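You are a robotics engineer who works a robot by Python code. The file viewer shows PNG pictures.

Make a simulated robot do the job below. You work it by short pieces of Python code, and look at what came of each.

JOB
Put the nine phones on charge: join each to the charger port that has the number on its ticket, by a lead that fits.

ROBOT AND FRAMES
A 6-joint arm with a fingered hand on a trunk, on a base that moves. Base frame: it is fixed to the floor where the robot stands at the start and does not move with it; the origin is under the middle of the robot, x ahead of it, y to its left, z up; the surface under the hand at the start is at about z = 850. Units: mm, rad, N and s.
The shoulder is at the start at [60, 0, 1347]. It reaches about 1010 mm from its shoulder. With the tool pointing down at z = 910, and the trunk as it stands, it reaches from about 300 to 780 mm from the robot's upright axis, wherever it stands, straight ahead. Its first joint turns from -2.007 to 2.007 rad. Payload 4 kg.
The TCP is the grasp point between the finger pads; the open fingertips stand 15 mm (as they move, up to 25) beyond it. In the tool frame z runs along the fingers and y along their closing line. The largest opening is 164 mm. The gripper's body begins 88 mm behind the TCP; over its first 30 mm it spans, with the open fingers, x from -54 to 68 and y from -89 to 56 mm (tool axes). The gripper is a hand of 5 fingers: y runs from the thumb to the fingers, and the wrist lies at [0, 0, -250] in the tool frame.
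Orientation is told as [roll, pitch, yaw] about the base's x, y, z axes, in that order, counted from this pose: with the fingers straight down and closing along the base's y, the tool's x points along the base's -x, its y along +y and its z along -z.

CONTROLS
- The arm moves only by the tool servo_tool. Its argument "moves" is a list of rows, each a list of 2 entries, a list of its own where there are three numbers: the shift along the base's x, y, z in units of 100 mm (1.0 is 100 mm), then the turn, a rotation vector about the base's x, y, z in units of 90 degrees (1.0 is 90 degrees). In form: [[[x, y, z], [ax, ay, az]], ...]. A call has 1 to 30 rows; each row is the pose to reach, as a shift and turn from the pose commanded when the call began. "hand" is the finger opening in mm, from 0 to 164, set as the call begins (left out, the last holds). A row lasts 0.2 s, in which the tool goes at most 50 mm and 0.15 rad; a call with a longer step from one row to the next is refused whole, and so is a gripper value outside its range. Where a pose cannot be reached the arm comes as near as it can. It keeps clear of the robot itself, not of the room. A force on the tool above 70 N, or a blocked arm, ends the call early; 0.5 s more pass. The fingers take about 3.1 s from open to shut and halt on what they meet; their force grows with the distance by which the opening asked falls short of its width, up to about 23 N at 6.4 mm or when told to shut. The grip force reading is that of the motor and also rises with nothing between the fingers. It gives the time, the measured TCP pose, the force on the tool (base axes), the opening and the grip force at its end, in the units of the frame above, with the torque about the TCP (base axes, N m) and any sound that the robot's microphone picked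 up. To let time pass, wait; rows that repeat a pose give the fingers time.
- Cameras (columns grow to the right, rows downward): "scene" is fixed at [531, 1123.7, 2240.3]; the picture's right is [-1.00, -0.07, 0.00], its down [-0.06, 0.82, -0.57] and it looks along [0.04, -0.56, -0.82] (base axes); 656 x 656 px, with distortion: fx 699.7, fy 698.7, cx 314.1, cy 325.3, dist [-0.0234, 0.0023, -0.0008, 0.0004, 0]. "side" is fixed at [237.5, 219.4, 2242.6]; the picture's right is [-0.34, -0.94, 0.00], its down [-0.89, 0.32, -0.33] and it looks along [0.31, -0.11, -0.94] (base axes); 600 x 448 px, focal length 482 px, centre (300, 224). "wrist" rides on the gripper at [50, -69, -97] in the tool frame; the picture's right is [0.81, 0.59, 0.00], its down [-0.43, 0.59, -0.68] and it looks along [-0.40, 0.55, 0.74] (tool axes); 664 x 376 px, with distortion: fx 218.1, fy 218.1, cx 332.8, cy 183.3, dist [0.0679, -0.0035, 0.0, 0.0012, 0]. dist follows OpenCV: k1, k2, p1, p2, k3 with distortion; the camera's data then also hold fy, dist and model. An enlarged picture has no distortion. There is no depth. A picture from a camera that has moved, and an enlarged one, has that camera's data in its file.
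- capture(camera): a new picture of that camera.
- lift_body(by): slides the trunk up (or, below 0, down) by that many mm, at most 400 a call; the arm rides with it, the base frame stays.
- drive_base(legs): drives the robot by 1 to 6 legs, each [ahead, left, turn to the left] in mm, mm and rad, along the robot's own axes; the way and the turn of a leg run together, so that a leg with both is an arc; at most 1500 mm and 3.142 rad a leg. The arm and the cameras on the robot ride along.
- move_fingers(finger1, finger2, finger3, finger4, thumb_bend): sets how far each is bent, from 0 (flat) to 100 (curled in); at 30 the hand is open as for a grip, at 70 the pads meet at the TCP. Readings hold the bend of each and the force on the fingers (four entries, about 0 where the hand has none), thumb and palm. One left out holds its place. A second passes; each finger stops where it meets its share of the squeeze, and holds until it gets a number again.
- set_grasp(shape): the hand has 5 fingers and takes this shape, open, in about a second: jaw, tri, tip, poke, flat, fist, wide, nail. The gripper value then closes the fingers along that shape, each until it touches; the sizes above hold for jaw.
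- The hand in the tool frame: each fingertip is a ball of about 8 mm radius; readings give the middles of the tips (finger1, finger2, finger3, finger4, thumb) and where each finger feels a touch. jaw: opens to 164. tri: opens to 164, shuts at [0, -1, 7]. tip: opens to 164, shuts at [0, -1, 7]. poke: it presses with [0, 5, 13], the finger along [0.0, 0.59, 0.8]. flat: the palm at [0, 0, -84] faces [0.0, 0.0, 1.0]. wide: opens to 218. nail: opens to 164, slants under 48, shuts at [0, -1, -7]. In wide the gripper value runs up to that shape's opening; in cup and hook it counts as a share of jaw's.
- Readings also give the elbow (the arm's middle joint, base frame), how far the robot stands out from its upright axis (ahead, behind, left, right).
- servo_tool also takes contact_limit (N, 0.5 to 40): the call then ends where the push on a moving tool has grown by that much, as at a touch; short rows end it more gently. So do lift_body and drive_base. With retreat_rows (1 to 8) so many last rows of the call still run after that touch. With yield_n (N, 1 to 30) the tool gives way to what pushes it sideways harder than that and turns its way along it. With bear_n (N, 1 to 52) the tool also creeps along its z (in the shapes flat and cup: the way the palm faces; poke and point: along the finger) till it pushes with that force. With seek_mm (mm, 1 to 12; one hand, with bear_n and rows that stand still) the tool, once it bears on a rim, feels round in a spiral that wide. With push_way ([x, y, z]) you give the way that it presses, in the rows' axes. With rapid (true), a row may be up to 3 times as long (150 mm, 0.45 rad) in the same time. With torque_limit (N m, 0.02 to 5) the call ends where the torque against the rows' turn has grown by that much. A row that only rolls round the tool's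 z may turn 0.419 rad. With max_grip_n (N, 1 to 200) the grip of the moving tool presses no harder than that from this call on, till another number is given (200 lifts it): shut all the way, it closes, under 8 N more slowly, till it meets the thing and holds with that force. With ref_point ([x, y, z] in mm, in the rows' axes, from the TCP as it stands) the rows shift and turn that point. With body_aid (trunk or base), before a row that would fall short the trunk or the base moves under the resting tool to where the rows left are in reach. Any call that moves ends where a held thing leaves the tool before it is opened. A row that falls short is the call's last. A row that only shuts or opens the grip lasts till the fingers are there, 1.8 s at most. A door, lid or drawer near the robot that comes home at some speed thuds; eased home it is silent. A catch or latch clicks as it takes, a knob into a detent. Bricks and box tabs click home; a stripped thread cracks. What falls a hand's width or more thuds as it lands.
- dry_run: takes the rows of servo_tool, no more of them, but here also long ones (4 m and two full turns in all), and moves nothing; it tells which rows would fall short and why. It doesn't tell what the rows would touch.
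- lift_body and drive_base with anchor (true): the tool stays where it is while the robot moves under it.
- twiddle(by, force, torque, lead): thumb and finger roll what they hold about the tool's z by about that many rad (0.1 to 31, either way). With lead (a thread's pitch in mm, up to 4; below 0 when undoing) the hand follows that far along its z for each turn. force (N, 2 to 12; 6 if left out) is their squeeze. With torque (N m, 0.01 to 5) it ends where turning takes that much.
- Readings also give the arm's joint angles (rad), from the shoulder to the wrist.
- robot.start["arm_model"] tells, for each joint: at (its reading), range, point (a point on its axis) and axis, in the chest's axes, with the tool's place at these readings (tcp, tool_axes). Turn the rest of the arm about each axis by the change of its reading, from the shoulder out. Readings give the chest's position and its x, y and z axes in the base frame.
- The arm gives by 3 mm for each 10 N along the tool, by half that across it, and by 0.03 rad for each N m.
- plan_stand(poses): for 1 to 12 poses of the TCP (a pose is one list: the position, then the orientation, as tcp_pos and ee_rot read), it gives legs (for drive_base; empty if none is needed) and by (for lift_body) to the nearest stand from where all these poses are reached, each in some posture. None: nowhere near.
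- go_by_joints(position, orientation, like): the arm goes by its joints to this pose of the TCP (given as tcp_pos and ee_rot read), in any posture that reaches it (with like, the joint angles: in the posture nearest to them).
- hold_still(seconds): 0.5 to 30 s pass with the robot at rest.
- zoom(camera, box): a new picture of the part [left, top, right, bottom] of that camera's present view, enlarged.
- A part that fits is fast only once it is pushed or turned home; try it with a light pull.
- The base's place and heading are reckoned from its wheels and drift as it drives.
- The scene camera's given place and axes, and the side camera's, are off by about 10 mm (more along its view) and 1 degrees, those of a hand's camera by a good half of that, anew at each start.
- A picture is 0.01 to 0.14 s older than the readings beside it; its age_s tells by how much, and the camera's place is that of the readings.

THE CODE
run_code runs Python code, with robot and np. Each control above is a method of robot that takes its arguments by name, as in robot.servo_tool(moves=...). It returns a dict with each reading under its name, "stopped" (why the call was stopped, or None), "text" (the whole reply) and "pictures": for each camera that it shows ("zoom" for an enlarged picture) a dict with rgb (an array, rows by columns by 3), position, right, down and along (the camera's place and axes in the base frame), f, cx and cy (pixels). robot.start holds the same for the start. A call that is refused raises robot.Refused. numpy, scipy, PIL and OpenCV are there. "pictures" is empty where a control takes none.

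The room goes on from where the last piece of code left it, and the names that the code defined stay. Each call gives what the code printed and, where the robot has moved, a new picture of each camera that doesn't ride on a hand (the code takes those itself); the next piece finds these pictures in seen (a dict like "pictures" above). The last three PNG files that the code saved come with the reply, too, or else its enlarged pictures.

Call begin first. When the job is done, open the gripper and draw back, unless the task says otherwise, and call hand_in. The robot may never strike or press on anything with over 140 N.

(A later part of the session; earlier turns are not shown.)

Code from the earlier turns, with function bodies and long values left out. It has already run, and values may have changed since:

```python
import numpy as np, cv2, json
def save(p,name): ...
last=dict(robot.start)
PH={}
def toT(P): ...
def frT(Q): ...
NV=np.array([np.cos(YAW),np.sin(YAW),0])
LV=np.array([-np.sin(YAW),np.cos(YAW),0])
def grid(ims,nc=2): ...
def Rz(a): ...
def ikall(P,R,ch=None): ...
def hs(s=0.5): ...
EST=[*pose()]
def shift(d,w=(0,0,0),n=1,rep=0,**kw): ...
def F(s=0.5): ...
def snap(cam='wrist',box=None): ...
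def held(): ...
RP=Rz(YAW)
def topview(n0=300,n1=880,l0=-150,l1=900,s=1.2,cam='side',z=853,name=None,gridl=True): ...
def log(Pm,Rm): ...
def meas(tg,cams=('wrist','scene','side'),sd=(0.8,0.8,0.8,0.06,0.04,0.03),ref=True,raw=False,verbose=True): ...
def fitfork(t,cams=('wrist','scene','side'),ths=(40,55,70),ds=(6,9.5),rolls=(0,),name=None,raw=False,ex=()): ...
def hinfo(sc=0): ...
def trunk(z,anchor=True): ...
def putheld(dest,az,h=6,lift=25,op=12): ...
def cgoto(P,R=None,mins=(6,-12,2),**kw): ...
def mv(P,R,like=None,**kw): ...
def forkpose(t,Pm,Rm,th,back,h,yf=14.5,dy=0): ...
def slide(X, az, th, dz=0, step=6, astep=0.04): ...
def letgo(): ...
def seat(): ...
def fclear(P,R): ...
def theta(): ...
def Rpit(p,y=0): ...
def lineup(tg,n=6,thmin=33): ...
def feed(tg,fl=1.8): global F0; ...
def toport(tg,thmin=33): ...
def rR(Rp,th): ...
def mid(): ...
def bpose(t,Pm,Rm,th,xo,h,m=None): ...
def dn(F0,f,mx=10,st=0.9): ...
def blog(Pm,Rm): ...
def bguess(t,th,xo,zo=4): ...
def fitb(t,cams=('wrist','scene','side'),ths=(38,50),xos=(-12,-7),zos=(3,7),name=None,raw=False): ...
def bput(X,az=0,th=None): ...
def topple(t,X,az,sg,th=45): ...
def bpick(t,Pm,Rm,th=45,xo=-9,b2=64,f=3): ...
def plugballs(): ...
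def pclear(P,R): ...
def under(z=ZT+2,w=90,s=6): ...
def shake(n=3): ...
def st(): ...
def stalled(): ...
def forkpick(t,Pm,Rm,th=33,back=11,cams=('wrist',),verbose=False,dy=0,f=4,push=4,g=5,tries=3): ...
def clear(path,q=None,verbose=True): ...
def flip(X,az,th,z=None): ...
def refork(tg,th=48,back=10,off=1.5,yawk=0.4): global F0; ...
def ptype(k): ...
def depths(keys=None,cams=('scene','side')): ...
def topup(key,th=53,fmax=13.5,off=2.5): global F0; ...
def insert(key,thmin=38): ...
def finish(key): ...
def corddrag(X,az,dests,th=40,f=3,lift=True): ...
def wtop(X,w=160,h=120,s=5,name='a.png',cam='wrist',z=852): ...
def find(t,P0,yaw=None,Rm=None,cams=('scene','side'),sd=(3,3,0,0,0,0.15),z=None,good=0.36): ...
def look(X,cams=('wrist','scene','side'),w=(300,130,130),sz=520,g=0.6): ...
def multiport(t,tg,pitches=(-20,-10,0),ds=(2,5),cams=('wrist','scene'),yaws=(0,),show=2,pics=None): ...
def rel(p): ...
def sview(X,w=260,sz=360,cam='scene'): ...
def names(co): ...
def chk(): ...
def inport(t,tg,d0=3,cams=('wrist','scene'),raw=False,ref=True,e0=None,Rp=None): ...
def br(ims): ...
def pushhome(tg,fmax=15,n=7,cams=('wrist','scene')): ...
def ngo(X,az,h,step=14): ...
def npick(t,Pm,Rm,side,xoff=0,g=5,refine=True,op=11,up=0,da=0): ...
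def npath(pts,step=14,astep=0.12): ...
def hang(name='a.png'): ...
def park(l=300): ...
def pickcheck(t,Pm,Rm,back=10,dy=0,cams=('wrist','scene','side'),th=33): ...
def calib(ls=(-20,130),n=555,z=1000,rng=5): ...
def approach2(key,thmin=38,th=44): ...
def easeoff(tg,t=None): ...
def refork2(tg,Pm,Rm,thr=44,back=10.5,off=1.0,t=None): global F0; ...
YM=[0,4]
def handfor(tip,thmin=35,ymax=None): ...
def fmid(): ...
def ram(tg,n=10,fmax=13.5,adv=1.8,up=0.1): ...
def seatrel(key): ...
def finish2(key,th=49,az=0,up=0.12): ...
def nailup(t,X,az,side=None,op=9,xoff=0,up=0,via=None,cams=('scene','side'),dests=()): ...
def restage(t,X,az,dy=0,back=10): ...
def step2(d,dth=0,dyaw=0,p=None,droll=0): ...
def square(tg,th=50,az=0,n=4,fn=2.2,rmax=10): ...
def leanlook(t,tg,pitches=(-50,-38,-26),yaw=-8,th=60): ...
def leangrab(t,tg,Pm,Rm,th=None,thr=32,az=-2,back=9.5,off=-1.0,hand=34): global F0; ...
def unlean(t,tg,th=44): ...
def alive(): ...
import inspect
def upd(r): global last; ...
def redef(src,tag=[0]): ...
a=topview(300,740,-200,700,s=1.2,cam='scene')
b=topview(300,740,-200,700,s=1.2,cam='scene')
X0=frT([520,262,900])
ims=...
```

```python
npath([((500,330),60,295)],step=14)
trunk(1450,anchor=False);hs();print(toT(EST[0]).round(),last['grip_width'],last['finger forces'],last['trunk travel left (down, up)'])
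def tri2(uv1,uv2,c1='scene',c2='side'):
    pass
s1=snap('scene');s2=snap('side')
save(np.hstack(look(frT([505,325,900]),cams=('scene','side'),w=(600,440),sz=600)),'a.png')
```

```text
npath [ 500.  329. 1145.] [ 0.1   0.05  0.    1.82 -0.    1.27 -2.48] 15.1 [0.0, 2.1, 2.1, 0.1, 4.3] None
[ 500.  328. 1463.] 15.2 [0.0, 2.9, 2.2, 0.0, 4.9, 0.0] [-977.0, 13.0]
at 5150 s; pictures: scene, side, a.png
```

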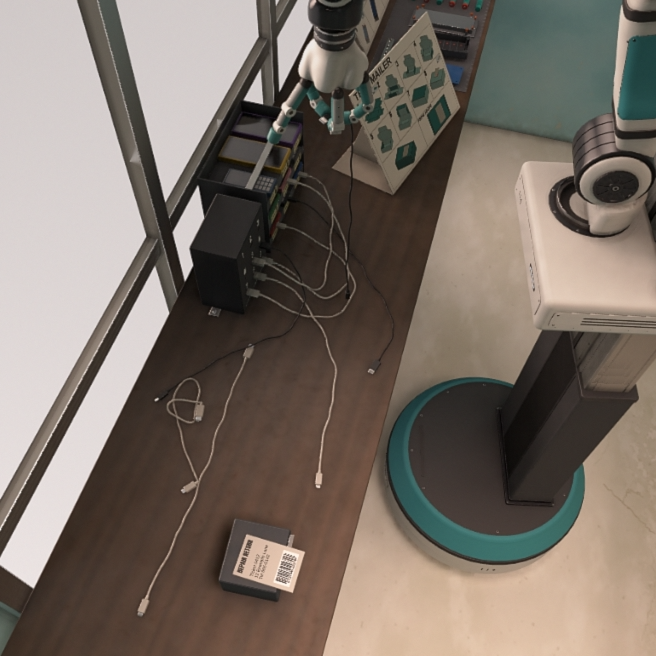

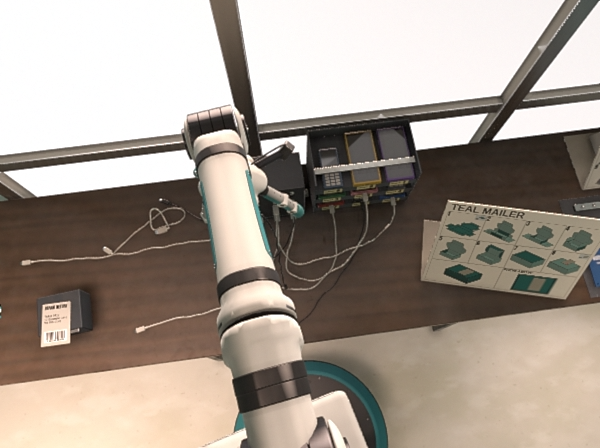

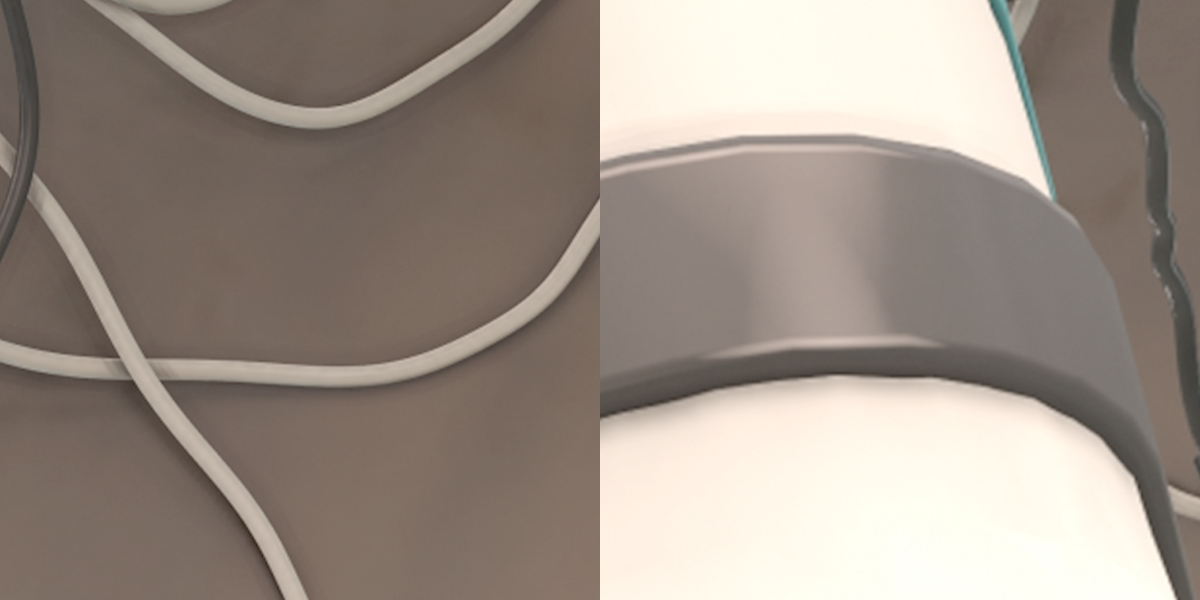

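```python
npath([((440,250),60,625),((440,60),60,625),((500,25),60,620)],step=14);hs(2)
Xg=frT([475,-10,900])
save(np.hstack(look(Xg,cams=('scene','side'),w=(650,440),sz=600)),'a.png')
a=topview(380,600,-150,150,s=2.5,cam='scene');b=topview(380,600,-150,150,s=2.5,cam='side');save(np.hstack([a,b]),'b.png')
```

```text
ik [ 440.  101. 1475.] [ 0.63 -0.03  0.    1.88 -0.01  1.29 -3.  ] 1.2265344018137032
Traceback (most recent call last):
  File "code378", line 1, in <module>
    npath([((440,250),60,625),((440,60),60,625),((500,25),60,620)],step=14);hs(2)
    ~~~~~^^^^^^^^^^^^^^^^^^^^^^^^^^^^^^^^^^^^^^^^^^^^^^^^^^^^^^^^^^^^^^^^^^
  File "code280", line 11, in npath
    if e>0.5 or not okq(q,0.01): print('ik',toT(P).round(),q.round(2),e);raise RuntimeError('reach')
                                                                         ^^^^^^^^^^^^^^^^^^^^^^^^^^^
RuntimeError: reach
at 5150 s; pictures: none, as the robot has not moved
```

```python
npath([((450,250),35,625),((460,60),10,625),((510,10),10,620)],step=14);hs(2)
Xg=frT([475,-5,900])
save(np.hstack(look(Xg,cams=('scene','side'),w=(650,440),sz=600)),'a.png')
a=topview(380,600,-150,150,s=2.5,cam='scene');b=topview(380,600,-150,150,s=2.5,cam='side');save(np.hstack([a,b]),'b.png')
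```

```text
npath [ 510.   10. 1470.] [ 0.75  0.25  0.    1.55 -0.    1.34 -2.25] 16.7 [0.1, 3.1, 2.2, 0.0, 5.1] None
at 5162 s; pictures: scene, side, a.png, b.png
```

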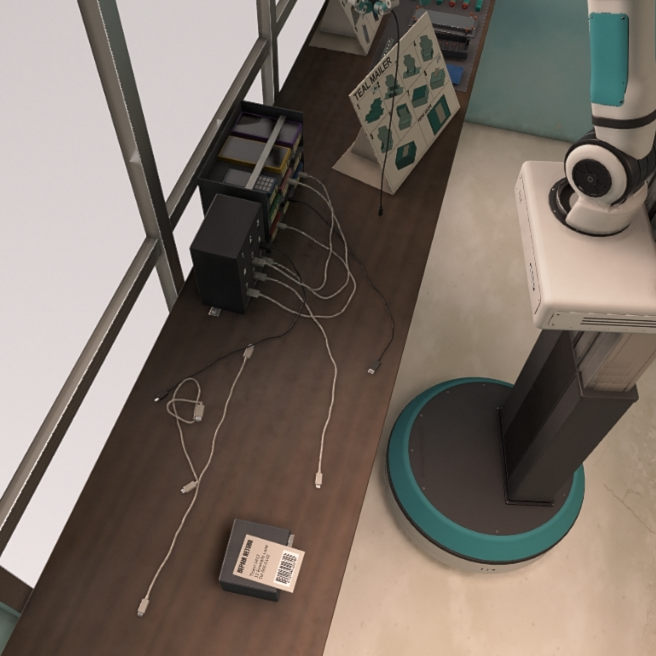

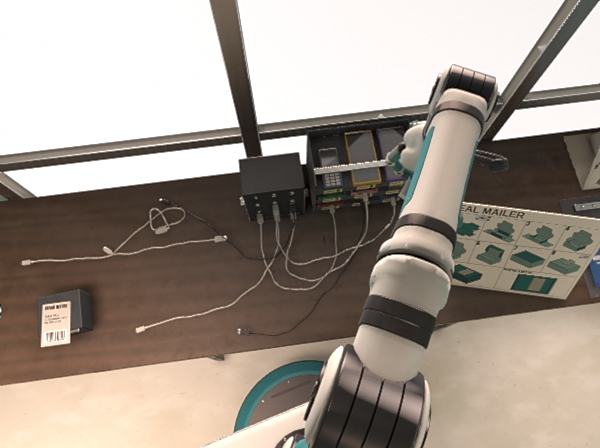

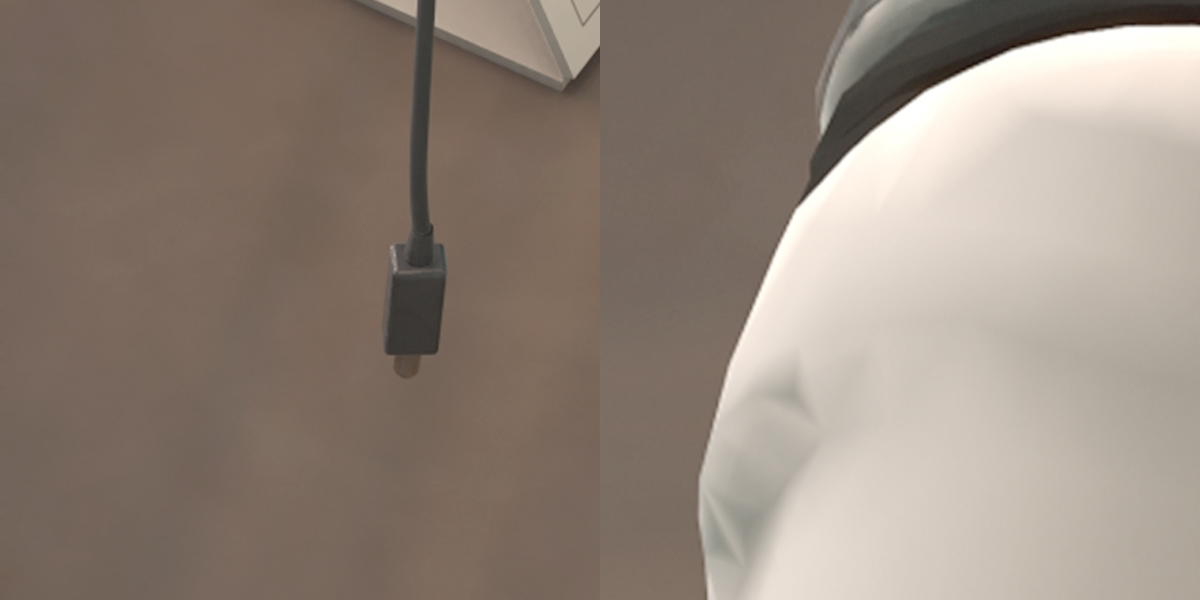

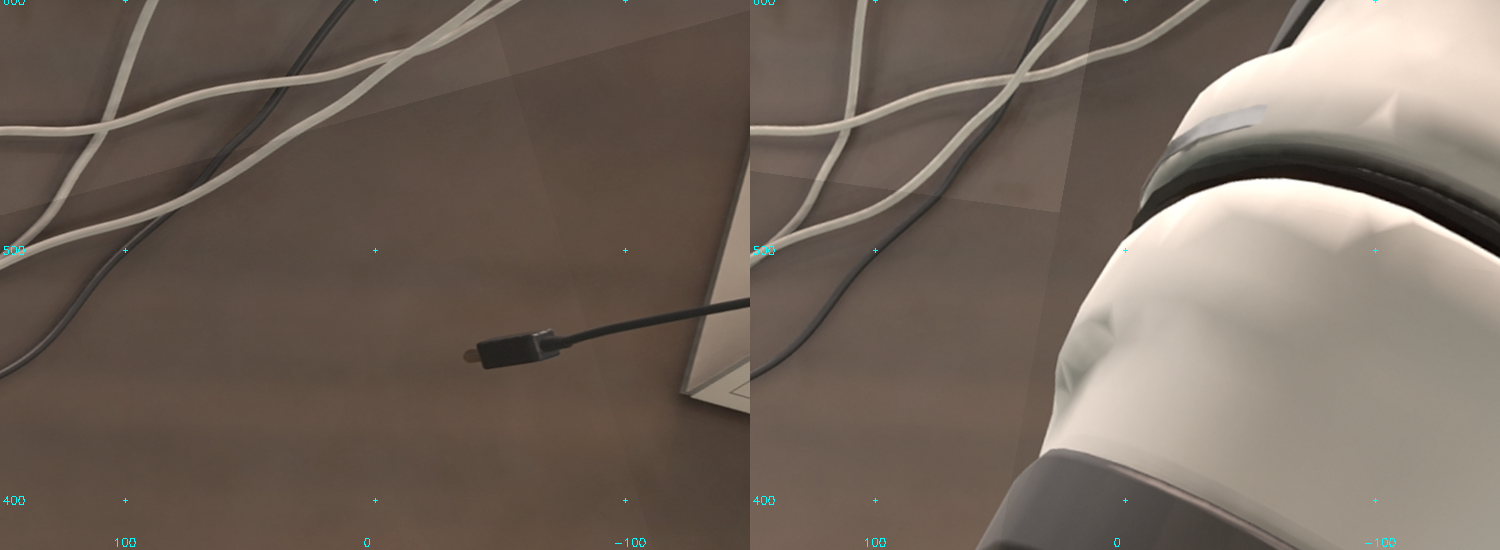

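```python
npath([((541,8),10,615),((541,8),10,584)],step=8);hs(1)
a=topview(300,600,-150,150,s=2,cam='scene')
npath([((485,8),10,562),((450,8),10,525)],step=8)
b=topview(300,600,-150,150,s=2,cam='scene')
save(np.hstack([a,b]),'a.png')
```

```text
npath [ 541.    8. 1435.] [ 0.72  0.35  0.    1.52 -0.    1.28 -2.22] 15.8 [0.0, 2.2, 2.5, 0.0, 4.6] None
npath [ 450.    8. 1375.] [ 0.81  0.19  0.    1.88 -0.01  1.07 -2.31] 15.3 [0.0, 2.9, 2.4, 0.0, 5.3] None
at 5170 s; pictures: scene, side, a.png
```

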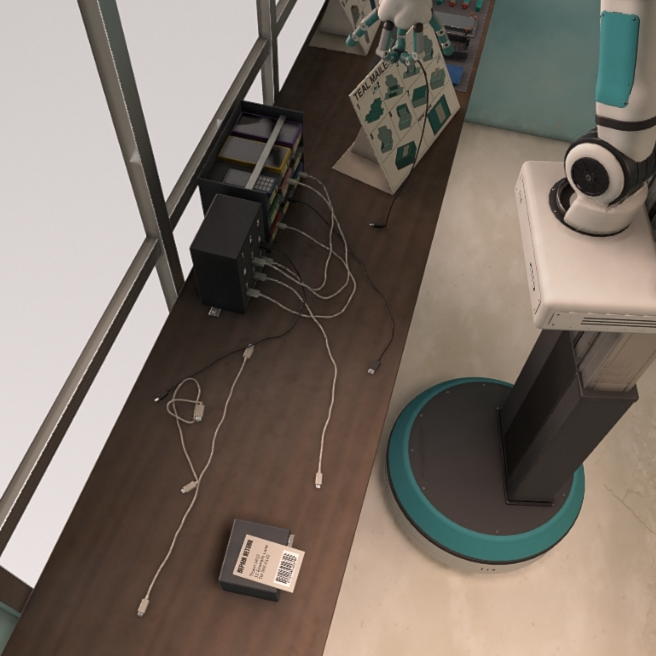

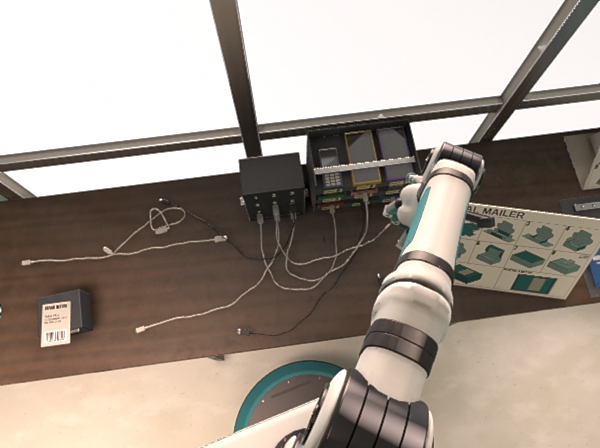

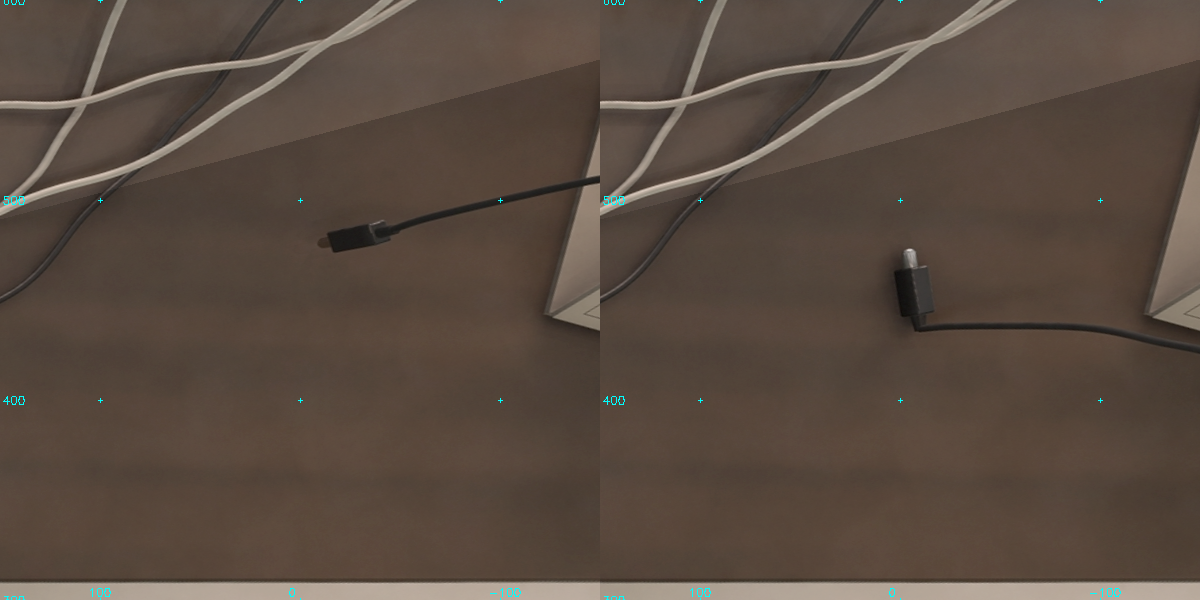

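```python
npath([((385,10),10,480),((365,30),15,440)],step=8)
a=topview(280,600,-150,450,s=1.3,cam='scene')
npath([((375,140),35,370),((400,240),55,280)],step=10)
b=topview(280,600,-150,450,s=1.3,cam='scene')
save(np.vstack([a,b]),'a.png')
```

```text
npath [ 365.   30. 1290.] [ 0.88  0.11  0.    2.23 -0.01  0.8  -2.46] 15.3 [0.0, 2.7, 2.3, 0.0, 5.0] None
npath [ 400.  240. 1130.] [ 0.31  0.43  0.    2.38 -0.    0.32 -2.61] 15.4 [0.0, 3.1, 2.0, 0.0, 5.0] None
at 5183 s; pictures: scene, side, a.png
```

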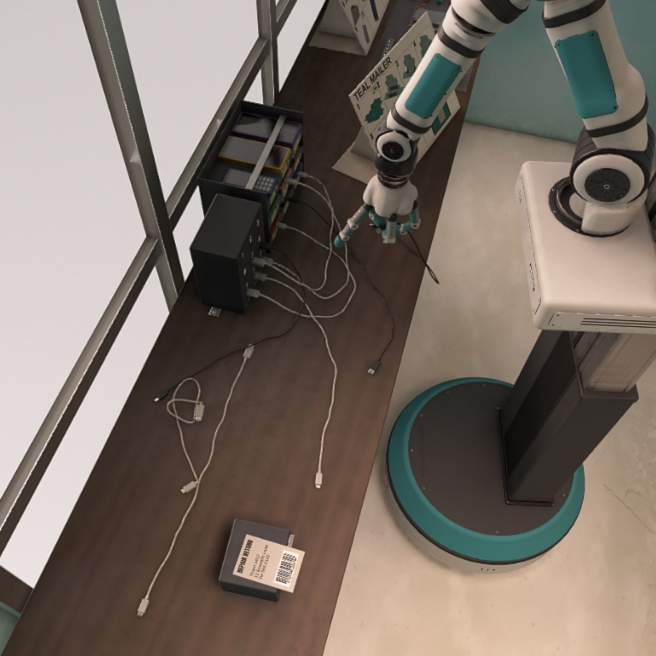

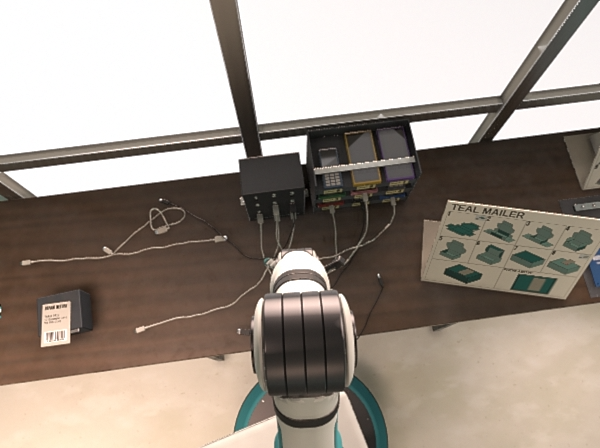

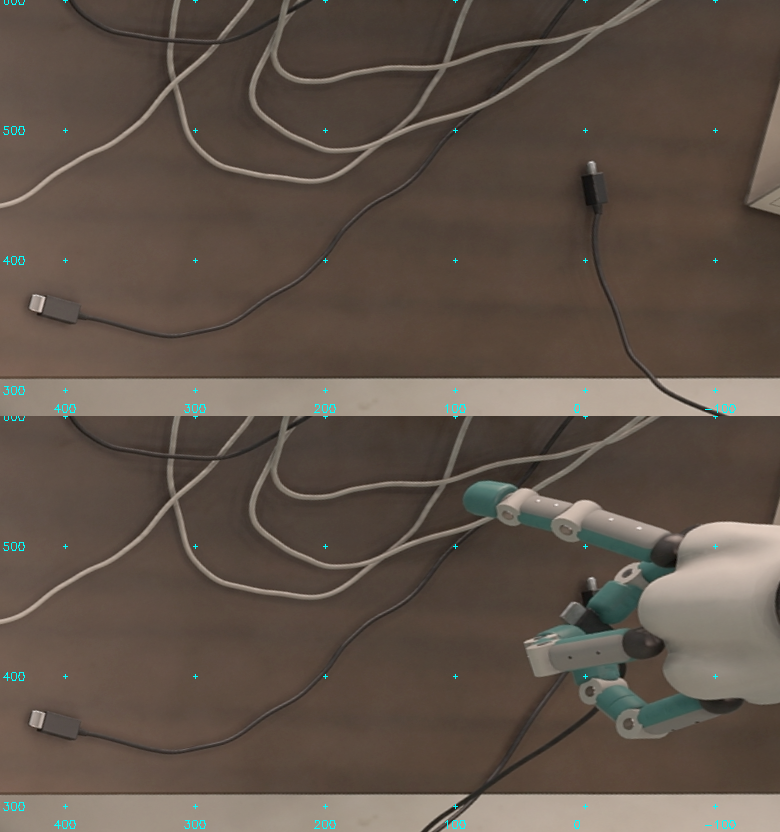

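```python
npath([((450,330),55,250)],step=10)
trunk(1130);hs();print(toT(EST[0]).round(),last['grip_width'],last['finger forces'])
npath([((480,400),60,150),((450,450),70,70),((412,455),72,25)],step=10)
a=topview(280,600,-150,650,s=1.3,cam='scene');save(a,'a.png')
```

```text
npath [ 450.  330. 1100.] [ 0.08  0.6   0.    2.2  -0.01  0.35 -2.37] 15.4 [0.0, 2.9, 2.1, 0.0, 5.0] None
[ 451.  329. 1101.] 15.6 [0.1, 3.0, 2.4, 0.0, 5.3, 0.0]
npath [412. 455. 875.] [-0.24  0.36  0.    2.22  0.    0.57 -2.36] 16.1 [0.0, 2.4, 2.4, 0.1, 4.9] None
at 5200 s; pictures: scene, side, a.png
```

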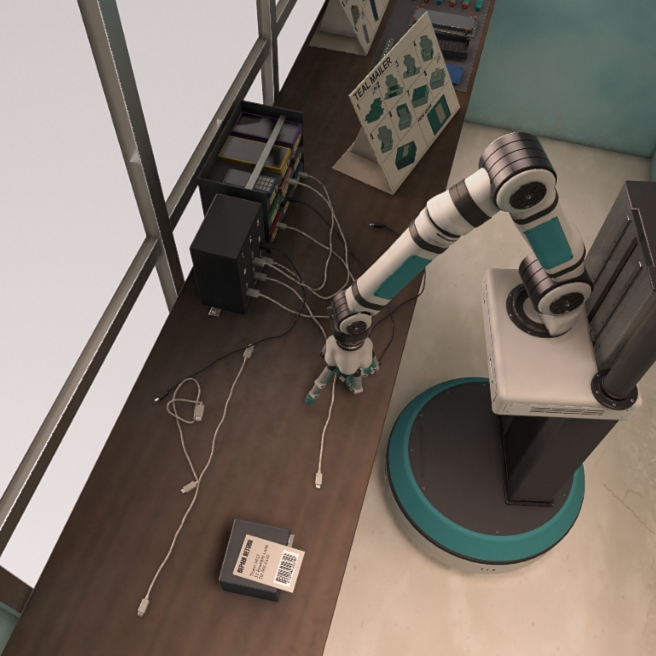

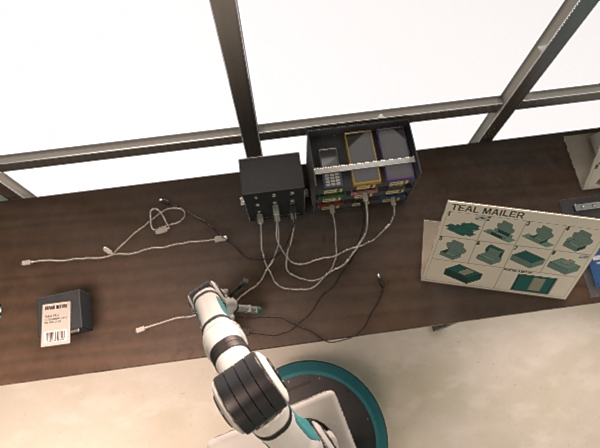

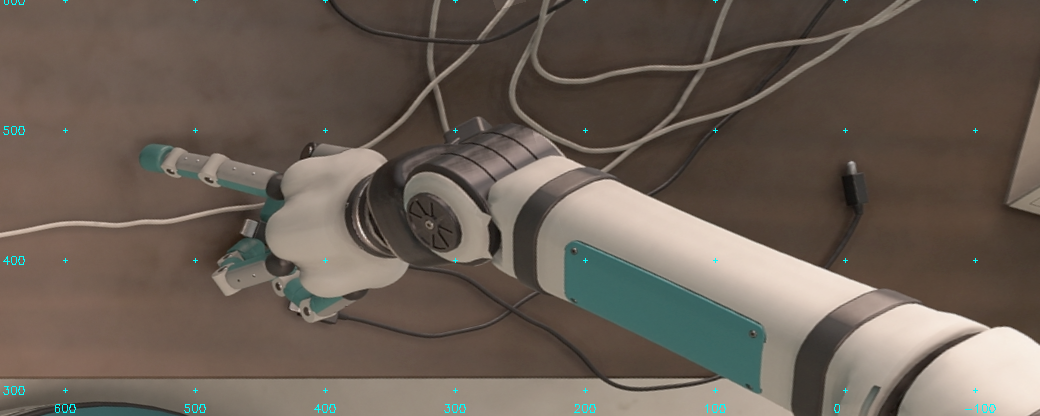

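```python
putheld((412,440),72,h=1.5,lift=20,op=9)
cgoto(EST[0]+[0,0,60],step=20);upd(robot.set_grasp(shape='tri'));shift([0,0,0],rep=0,hand=19,max_grip_n=5)
c=frT([455,-6,854.7]);Rp=RP@Rz(np.radians(10))
P,R=forkpose('B',c,Rp,33,10,85,dy=-8);P=P+LV*12;q=min(ikall(P,R),key=lambda q:abs(q[4]+1.8)+abs(q[6]+2));print(q.round(2))
mv(P+[0,0,40]+LV*30,R,like=q);cgoto(P-[0,0,30],R,step=15);hs()
Pm,Rm,ims=find('B',c,Rm=Rp,cams=('wrist',),sd=(4,4,0,0,0,0.15));wtop((440,-5),name='b.png')
topview(280,600,-150,650,s=1.3,cam='scene',name='a.png')
```

```text
[ 1.05  0.21  0.    2.33 -1.99 -0.46 -1.86]
find B [452.84  -7.2  854.75] [ 0.   0.  10.1] 0.32 9
at 5221 s; pictures: scene, side, b.png, a.png
```

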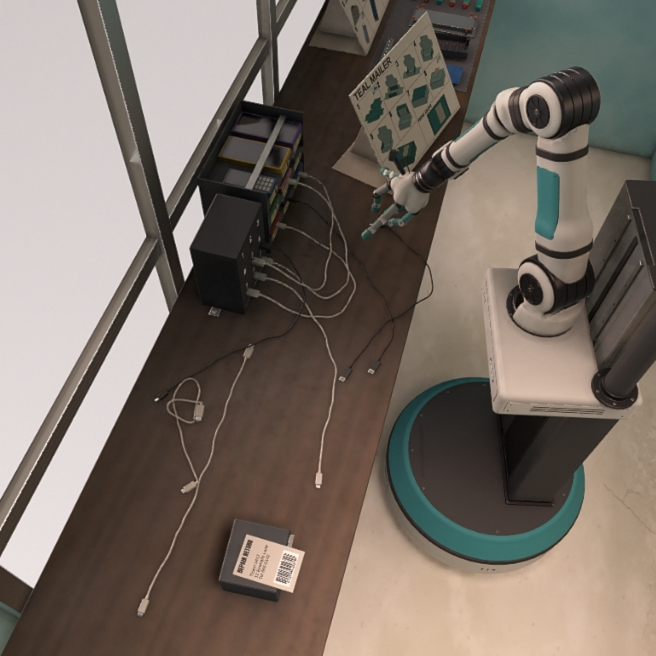

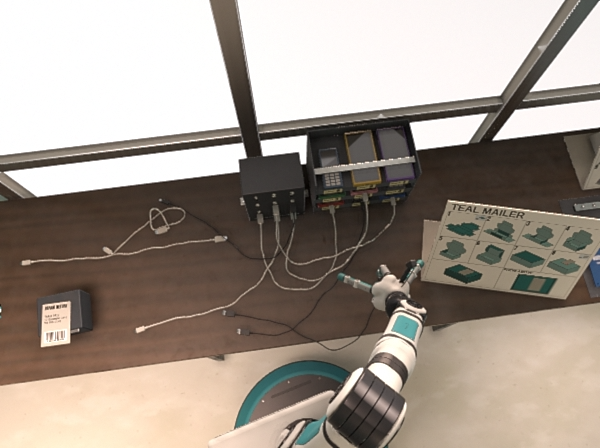

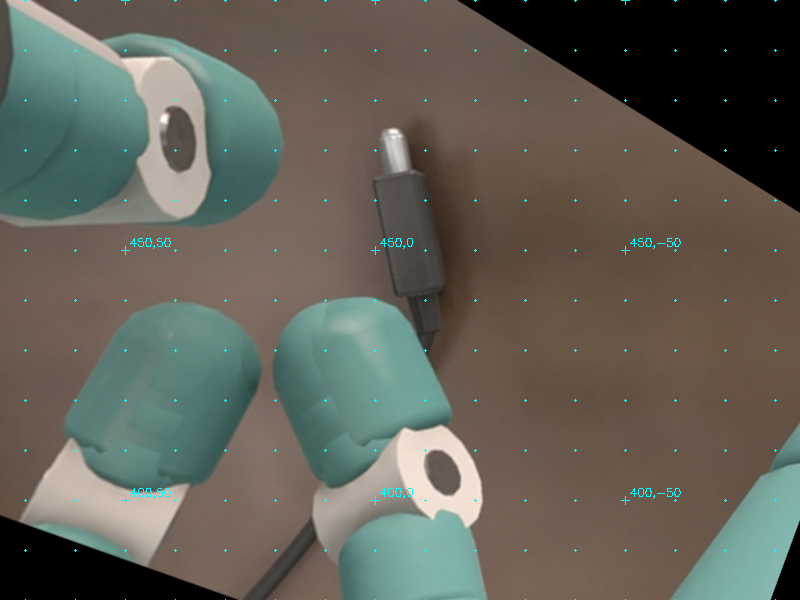

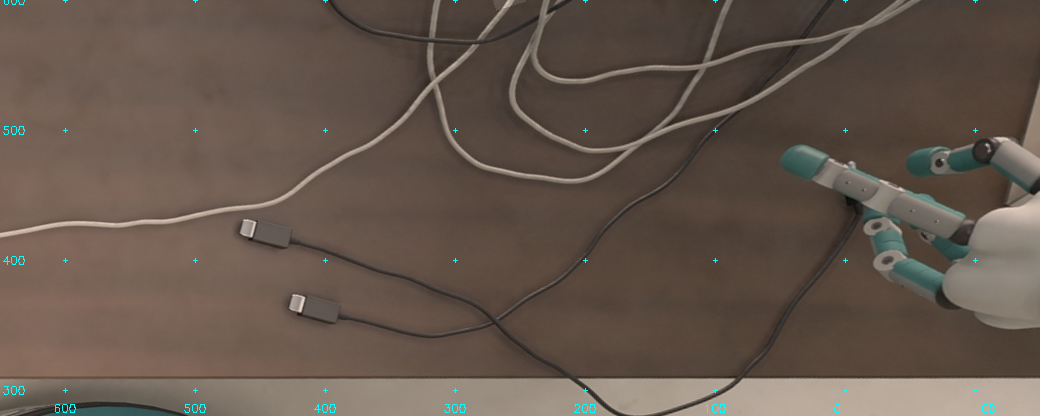

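```python
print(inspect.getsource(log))
Pm,Rm=forkpick('B',Pm,Rm,back=9,dy=-5,th=35,verbose=True,f=5,tries=1)
ims=fitfork('B',cams=('wrist','scene'),ths=(32,44),ds=(9.5,));seat()
save(grid(br(ims)),'a.png')
```

```text
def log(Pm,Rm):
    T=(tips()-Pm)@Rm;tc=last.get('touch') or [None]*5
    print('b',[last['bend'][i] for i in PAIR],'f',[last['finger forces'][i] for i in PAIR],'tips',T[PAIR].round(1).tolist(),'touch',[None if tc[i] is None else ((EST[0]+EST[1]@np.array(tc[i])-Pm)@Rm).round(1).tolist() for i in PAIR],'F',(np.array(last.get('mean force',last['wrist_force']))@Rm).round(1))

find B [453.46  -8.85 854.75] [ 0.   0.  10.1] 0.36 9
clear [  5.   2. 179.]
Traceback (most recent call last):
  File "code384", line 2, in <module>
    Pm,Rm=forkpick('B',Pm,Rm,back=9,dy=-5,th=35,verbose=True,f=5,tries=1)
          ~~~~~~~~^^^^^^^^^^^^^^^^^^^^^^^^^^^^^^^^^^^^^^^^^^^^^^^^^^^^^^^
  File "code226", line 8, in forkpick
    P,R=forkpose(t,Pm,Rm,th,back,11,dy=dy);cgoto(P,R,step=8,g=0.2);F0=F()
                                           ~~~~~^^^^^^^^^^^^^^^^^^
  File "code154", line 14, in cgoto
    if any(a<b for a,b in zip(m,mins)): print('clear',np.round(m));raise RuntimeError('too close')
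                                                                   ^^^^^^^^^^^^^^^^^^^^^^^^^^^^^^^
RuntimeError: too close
at 5223 s; pictures: scene, side, 9477_zoom.png
```

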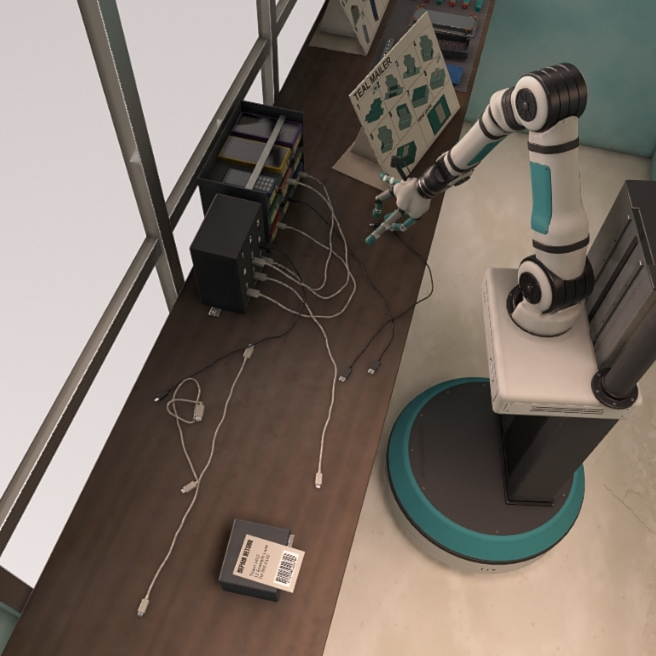

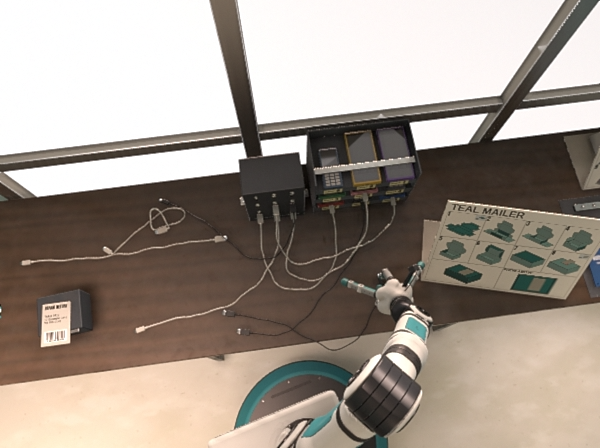

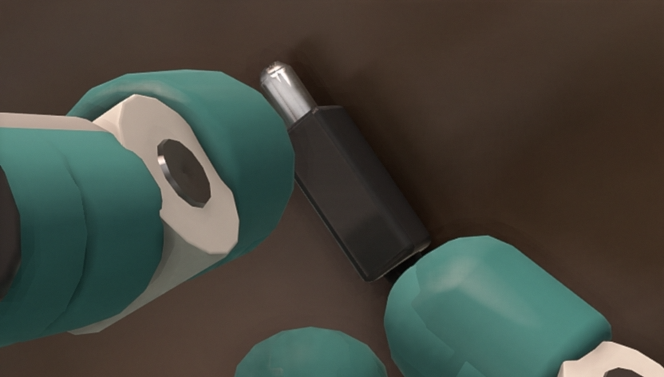

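```python
cgoto.__defaults__=(None,(2,-12,2))
Pm,Rm=forkpick('B',Pm,Rm,back=9,dy=-3,th=35,verbose=True,f=5,tries=1)
ims=fitfork('B',cams=('wrist','scene'),ths=(32,44),ds=(9.5,));seat()
save(grid(br(ims)),'a.png')
```

```text
find B [454.11  -8.84 854.75] [0.  0.  9.4] 0.36 2
b [67.0, 67.0, 67.0] f [3.6, 3.9, 0.0] tips [[-14.6, -8.2, 0.8], [-13.4, 11.0, -0.0], [8.1, -0.3, 15.3]] touch [[-17.4, -7.0, -6.6], [-15.8, 9.1, -7.7], None] F [-0.7 -0.1  6.6]
    [0.0, 67.0, 67.0, 0.0, 67.0] [[9.2, 11.8, 6.0], [-10.0, 12.1, 6.8]] [0.2, -14.7, 6.8] [3.6, 3.9] 0.1 15.0
b [69.0, 69.0, 67.0] f [1.5, 1.5, 0.1] tips [[-12.7, -7.5, 2.7], [-11.4, 10.1, 1.7], [0.2, 0.0, 12.6]] touch [[-12.5, -3.6, -1.4], [-12.3, 5.3, -2.0], None] F [-0.5  0.   0.8]
    [18.0, 69.0, 69.0, 22.0, 67.0] [[8.4, 8.8, 4.7], [-9.3, 9.0, 5.7]] [0.2, -7.2, 3.7] [1.5, 1.5] 5.0 13.9
b [69.0, 69.0, 68.0] f [1.6, 2.0, 0.1] tips [[-11.6, -7.1, 1.7], [-10.9, 8.6, 2.9], [0.3, -0.0, 12.2]] touch [[-11.2, -2.3, -1.0], [-10.3, 5.2, -1.4], None] F [-0.6  0.1  1. ]
    [18.0, 69.0, 69.0, 23.0, 68.0] [[7.9, 8.3, 5.7], [-7.9, 7.7, 4.7]] [0.2, -7.2, 3.7] [1.6, 2.0] 4.9 12.4
[0.4, 0.25]
held [-0.7 -6.6 19.7] rear [-1.4  3.3 13. ] theta 34.1 rel rpy [ 2.5  0.  -3.4] world [ 2.5 -0.7  3.1] 0.38
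   fingers behind face 8.2, above axis 3.9, side 1.8 [1.6, 2.0]
at 5244 s; pictures: scene, side, a.png
```

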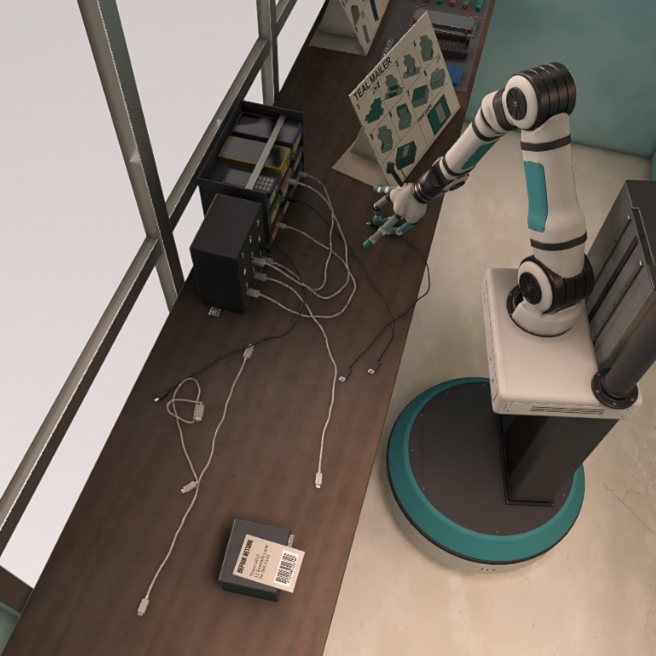

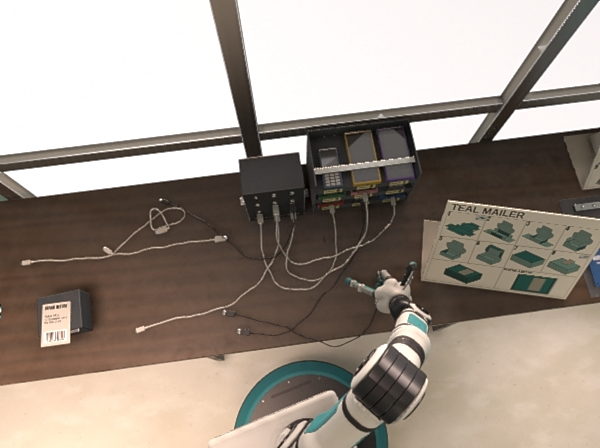

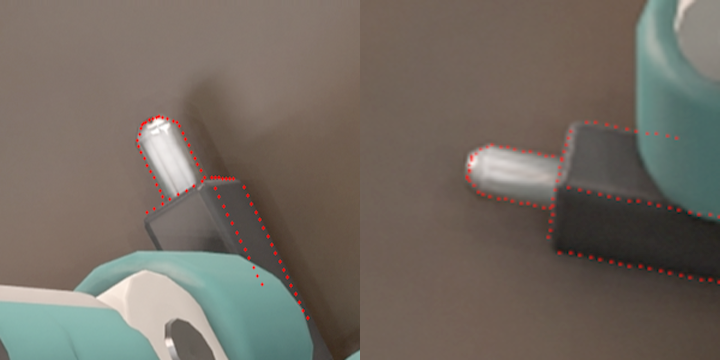

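```python
Pq,Rq=held()
for k in range(6):
    shift([0,0,-0.7],rep=1,g=0.1);Fm=F();log(Pq,Rq)
    if Fm[2]>7: break
shift([0,0,18],n=4,rep=1);hs();st()
ims=fitfork('B',cams=('wrist','scene'),ths=(32,44),ds=(9.5,));seat()
save(grid(br(ims)),'a.png')
```

```text
b [70.0, 70.0, 68.0] f [1.9, 1.8, 0.8] tips [[-19.7, -9.7, 2.9], [-19.9, 6.6, 4.0], [-8.4, -0.9, 12.9]] touch [[-19.4, -4.9, -0.2], [-19.7, 1.8, 1.1], [-3.3, -1.9, 5.5]] F [0.3 0.1 2.2]
b [70.0, 70.0, 68.0] f [1.9, 1.9, 0.8] tips [[-19.7, -9.8, 2.3], [-19.9, 6.6, 3.3], [-8.4, -1.0, 12.3]] touch [[-19.4, -5.2, 0.2], [-20.6, 0.8, -0.7], [-4.4, -1.5, 5.5]] F [-0.8  0.5  2.6]
b [70.0, 70.0, 68.0] f [2.3, 2.4, 4.6] tips [[-19.3, -9.9, 3.9], [-19.9, 6.5, 2.8], [-8.4, -1.1, 11.7]] touch [[-20.8, -6.5, -1.2], [-20.4, 2.1, -1.8], [-3.4, -0.8, 4.5]] F [-0.7  1.2  6.6]
b [70.0, 70.0, 68.0] f [2.2, 2.4, 5.2] tips [[-19.3, -9.9, 3.4], [-19.9, 6.4, 2.2], [-8.5, -1.1, 11.2]] touch [[-19.7, -4.2, -2.7], [-20.5, 2.2, -2.2], [-2.4, -0.7, 3.7]] F [-0.4  1.7  6.9]
b [70.0, 70.0, 68.0] f [2.1, 2.3, 7.6] tips [[-19.3, -10.0, 2.9], [-20.7, 5.9, 2.8], [-6.9, -1.6, 12.0]] touch [[-18.3, -6.1, -2.0], [-20.9, 1.4, -2.9], [-1.4, -1.5, 4.5]] F [0.2 0.3 9.6]
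    [17.0, 70.0, 70.0, 23.0, 68.0] [[7.2, 8.1, 5.8], [-8.5, 7.9, 5.4]] [0.4, -7.3, 3.8] [1.2, 1.2] 5.1 12.1
[0.34, 0.33]
held [-0.2 -5.8 21.1] rear [-0.5  3.8 13.8] theta 36.9 rel rpy [ 5.5  0.  -1.5] world [5.6 2.  5.1] 0.32
   fingers behind face 8.4, above axis 4.0, side -0.3 [1.2, 1.2]
at 5251 s; pictures: scene, side, a.png
```

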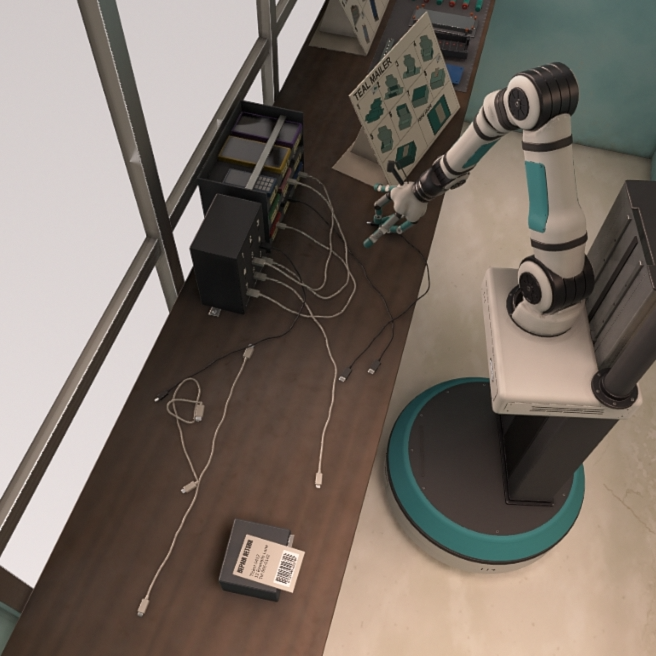

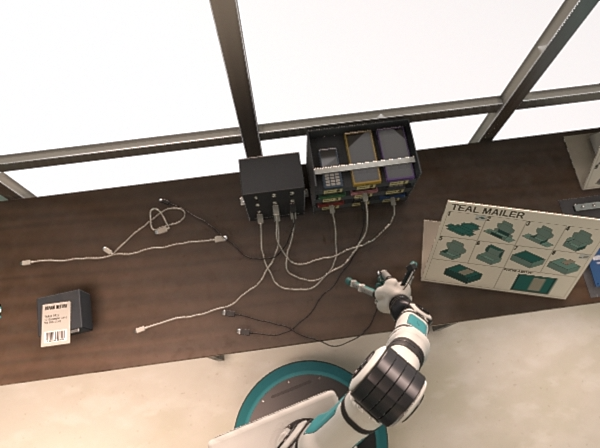

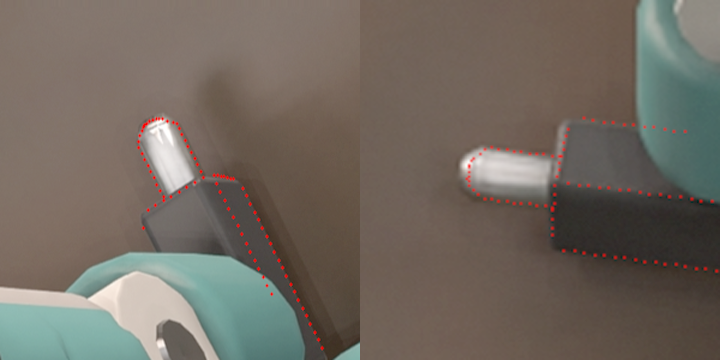

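```python
t0=last['time'];tg=PH[4];YM[:]=[2,8]
slide((485,5),10,43,dz=60,step=9,astep=0.05)
slide((580,-60),6,45,dz=40,step=10,astep=0.05)
P,R,_=handfor(tg-20*NV,44);cgoto(P,R,step=8,astep=0.04);hs(0.5);st()
ims=meas(tg,cams=('wrist','scene'),sd=(1.5,1.3,1.8,0.14,0.12,0.07),verbose=False);hinfo();v=seat();print(last['time']-t0)
save(grid(br(ims)),'a.png')
```

```text
slide [485.2   5.  918. ] [0.0, 1.4, 1.2, 0.1, 0.1]
slide [580.1 -60.2 958.1] [0.0, 1.3, 1.3, 0.0, 0.1]
    [16.0, 70.0, 70.0, 23.0, 68.0] [[7.2, 8.1, 5.8], [-8.5, 7.9, 5.4]] [0.4, -7.3, 3.8] [1.2, 1.2] 4.9 12.1
tip [-19.07   0.09   3.46] rpy [13.  -9.9  1. ] sc 0.45 held [ 0.3 -6.2 20.9]
held [ 0.3 -6.2 20.9] rear [ 0.1  3.7 14.1] theta 34.2 rel rpy [13.   0.  -1.1] world [13.  -9.9  1. ] 0
   fingers behind face 8.4, above axis 4.4, side -1.6 [1.2, 1.2]
9.600000000000364
at 5261 s; pictures: scene, side, a.png
```

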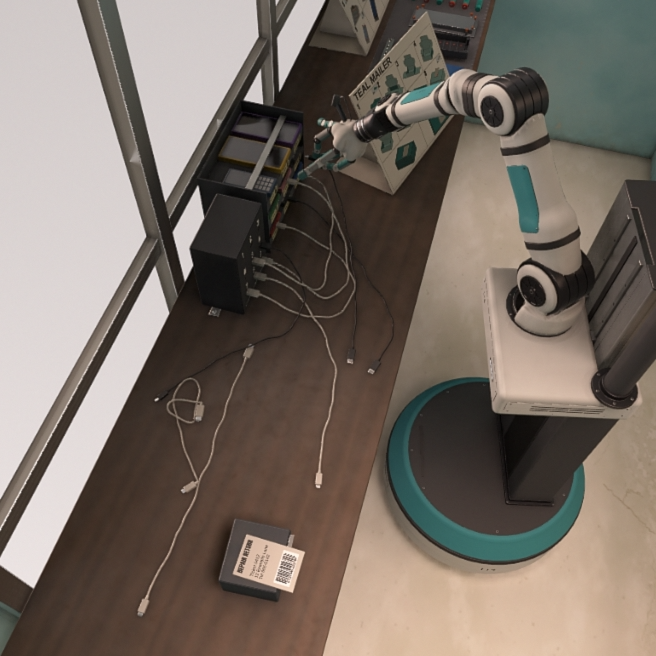

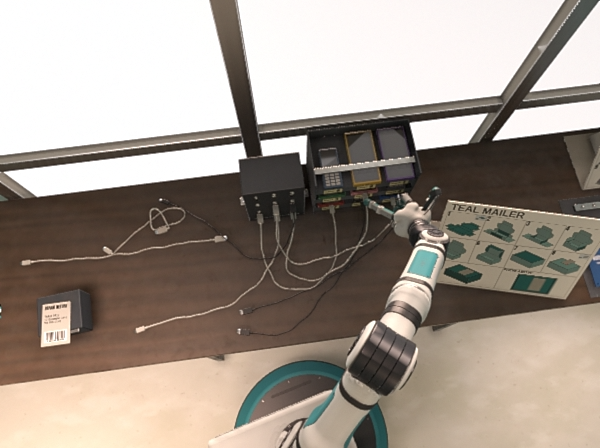

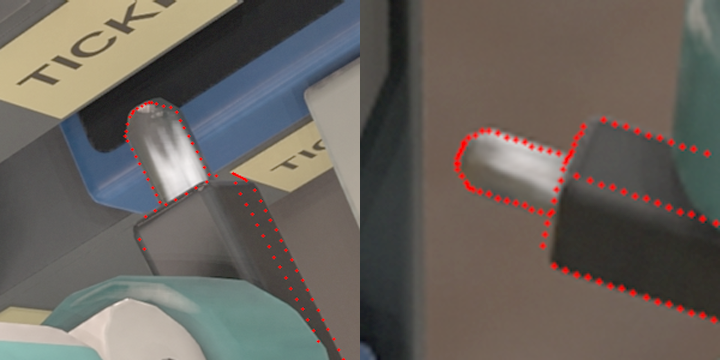

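```python
P,R,_=handfor(tg-4.5*NV,43);cgoto(P,R,step=4,astep=0.03,g=0.1,mins=(2,-12,-3));hs(0.5)
ok,ims=lineup(tg,thmin=43);print(ok);seat()
if ok:
    ok,i2=feed(tg);ims+=i2;print(ok);seat()
save(grid(br(ims)),'a.png')
```

```text
tip [-5.35 -0.21 -0.37] rpy [ 9.3 -8.2 -0.3] sc 0.43 held [ 0.3 -5.9 20.2]
tip [-4.05 -0.7  -0.83] rpy [ 1.9 -6.2 -0.5] sc 0.41 held [-0.1 -6.4 20.3]
tip [-3.36  0.55 -0.3 ] rpy [ 1.7 -6.2 -0.6] sc 0.42 held [-0.2 -6.4 20.6]
True
   fingers behind face 8.5, above axis 3.4, side 0.2 [1.3, 1.2]
[3.4 0.  0. ] F [-0.1  0.3  0.1] [0.0, 1.3, 1.2, 0.0, 0.0] [] 
[1.3 0.  0. ] F [-1.9  0.5 -0.1] [0.0, 1.3, 1.4, 0.0, 0.1] [] 
  in port: tip [0.9 0.5 0.2] rpy [ 1.8 -6.5 -1.5] [0.39, 0.39, 0.38, 0.39, 0.39] rear [-0.2  4.1 11.7]
False
   fingers behind face 7.4, above axis 2.7, side 0.1 [1.3, 1.4]
at 5270 s; pictures: scene, side, a.png
```

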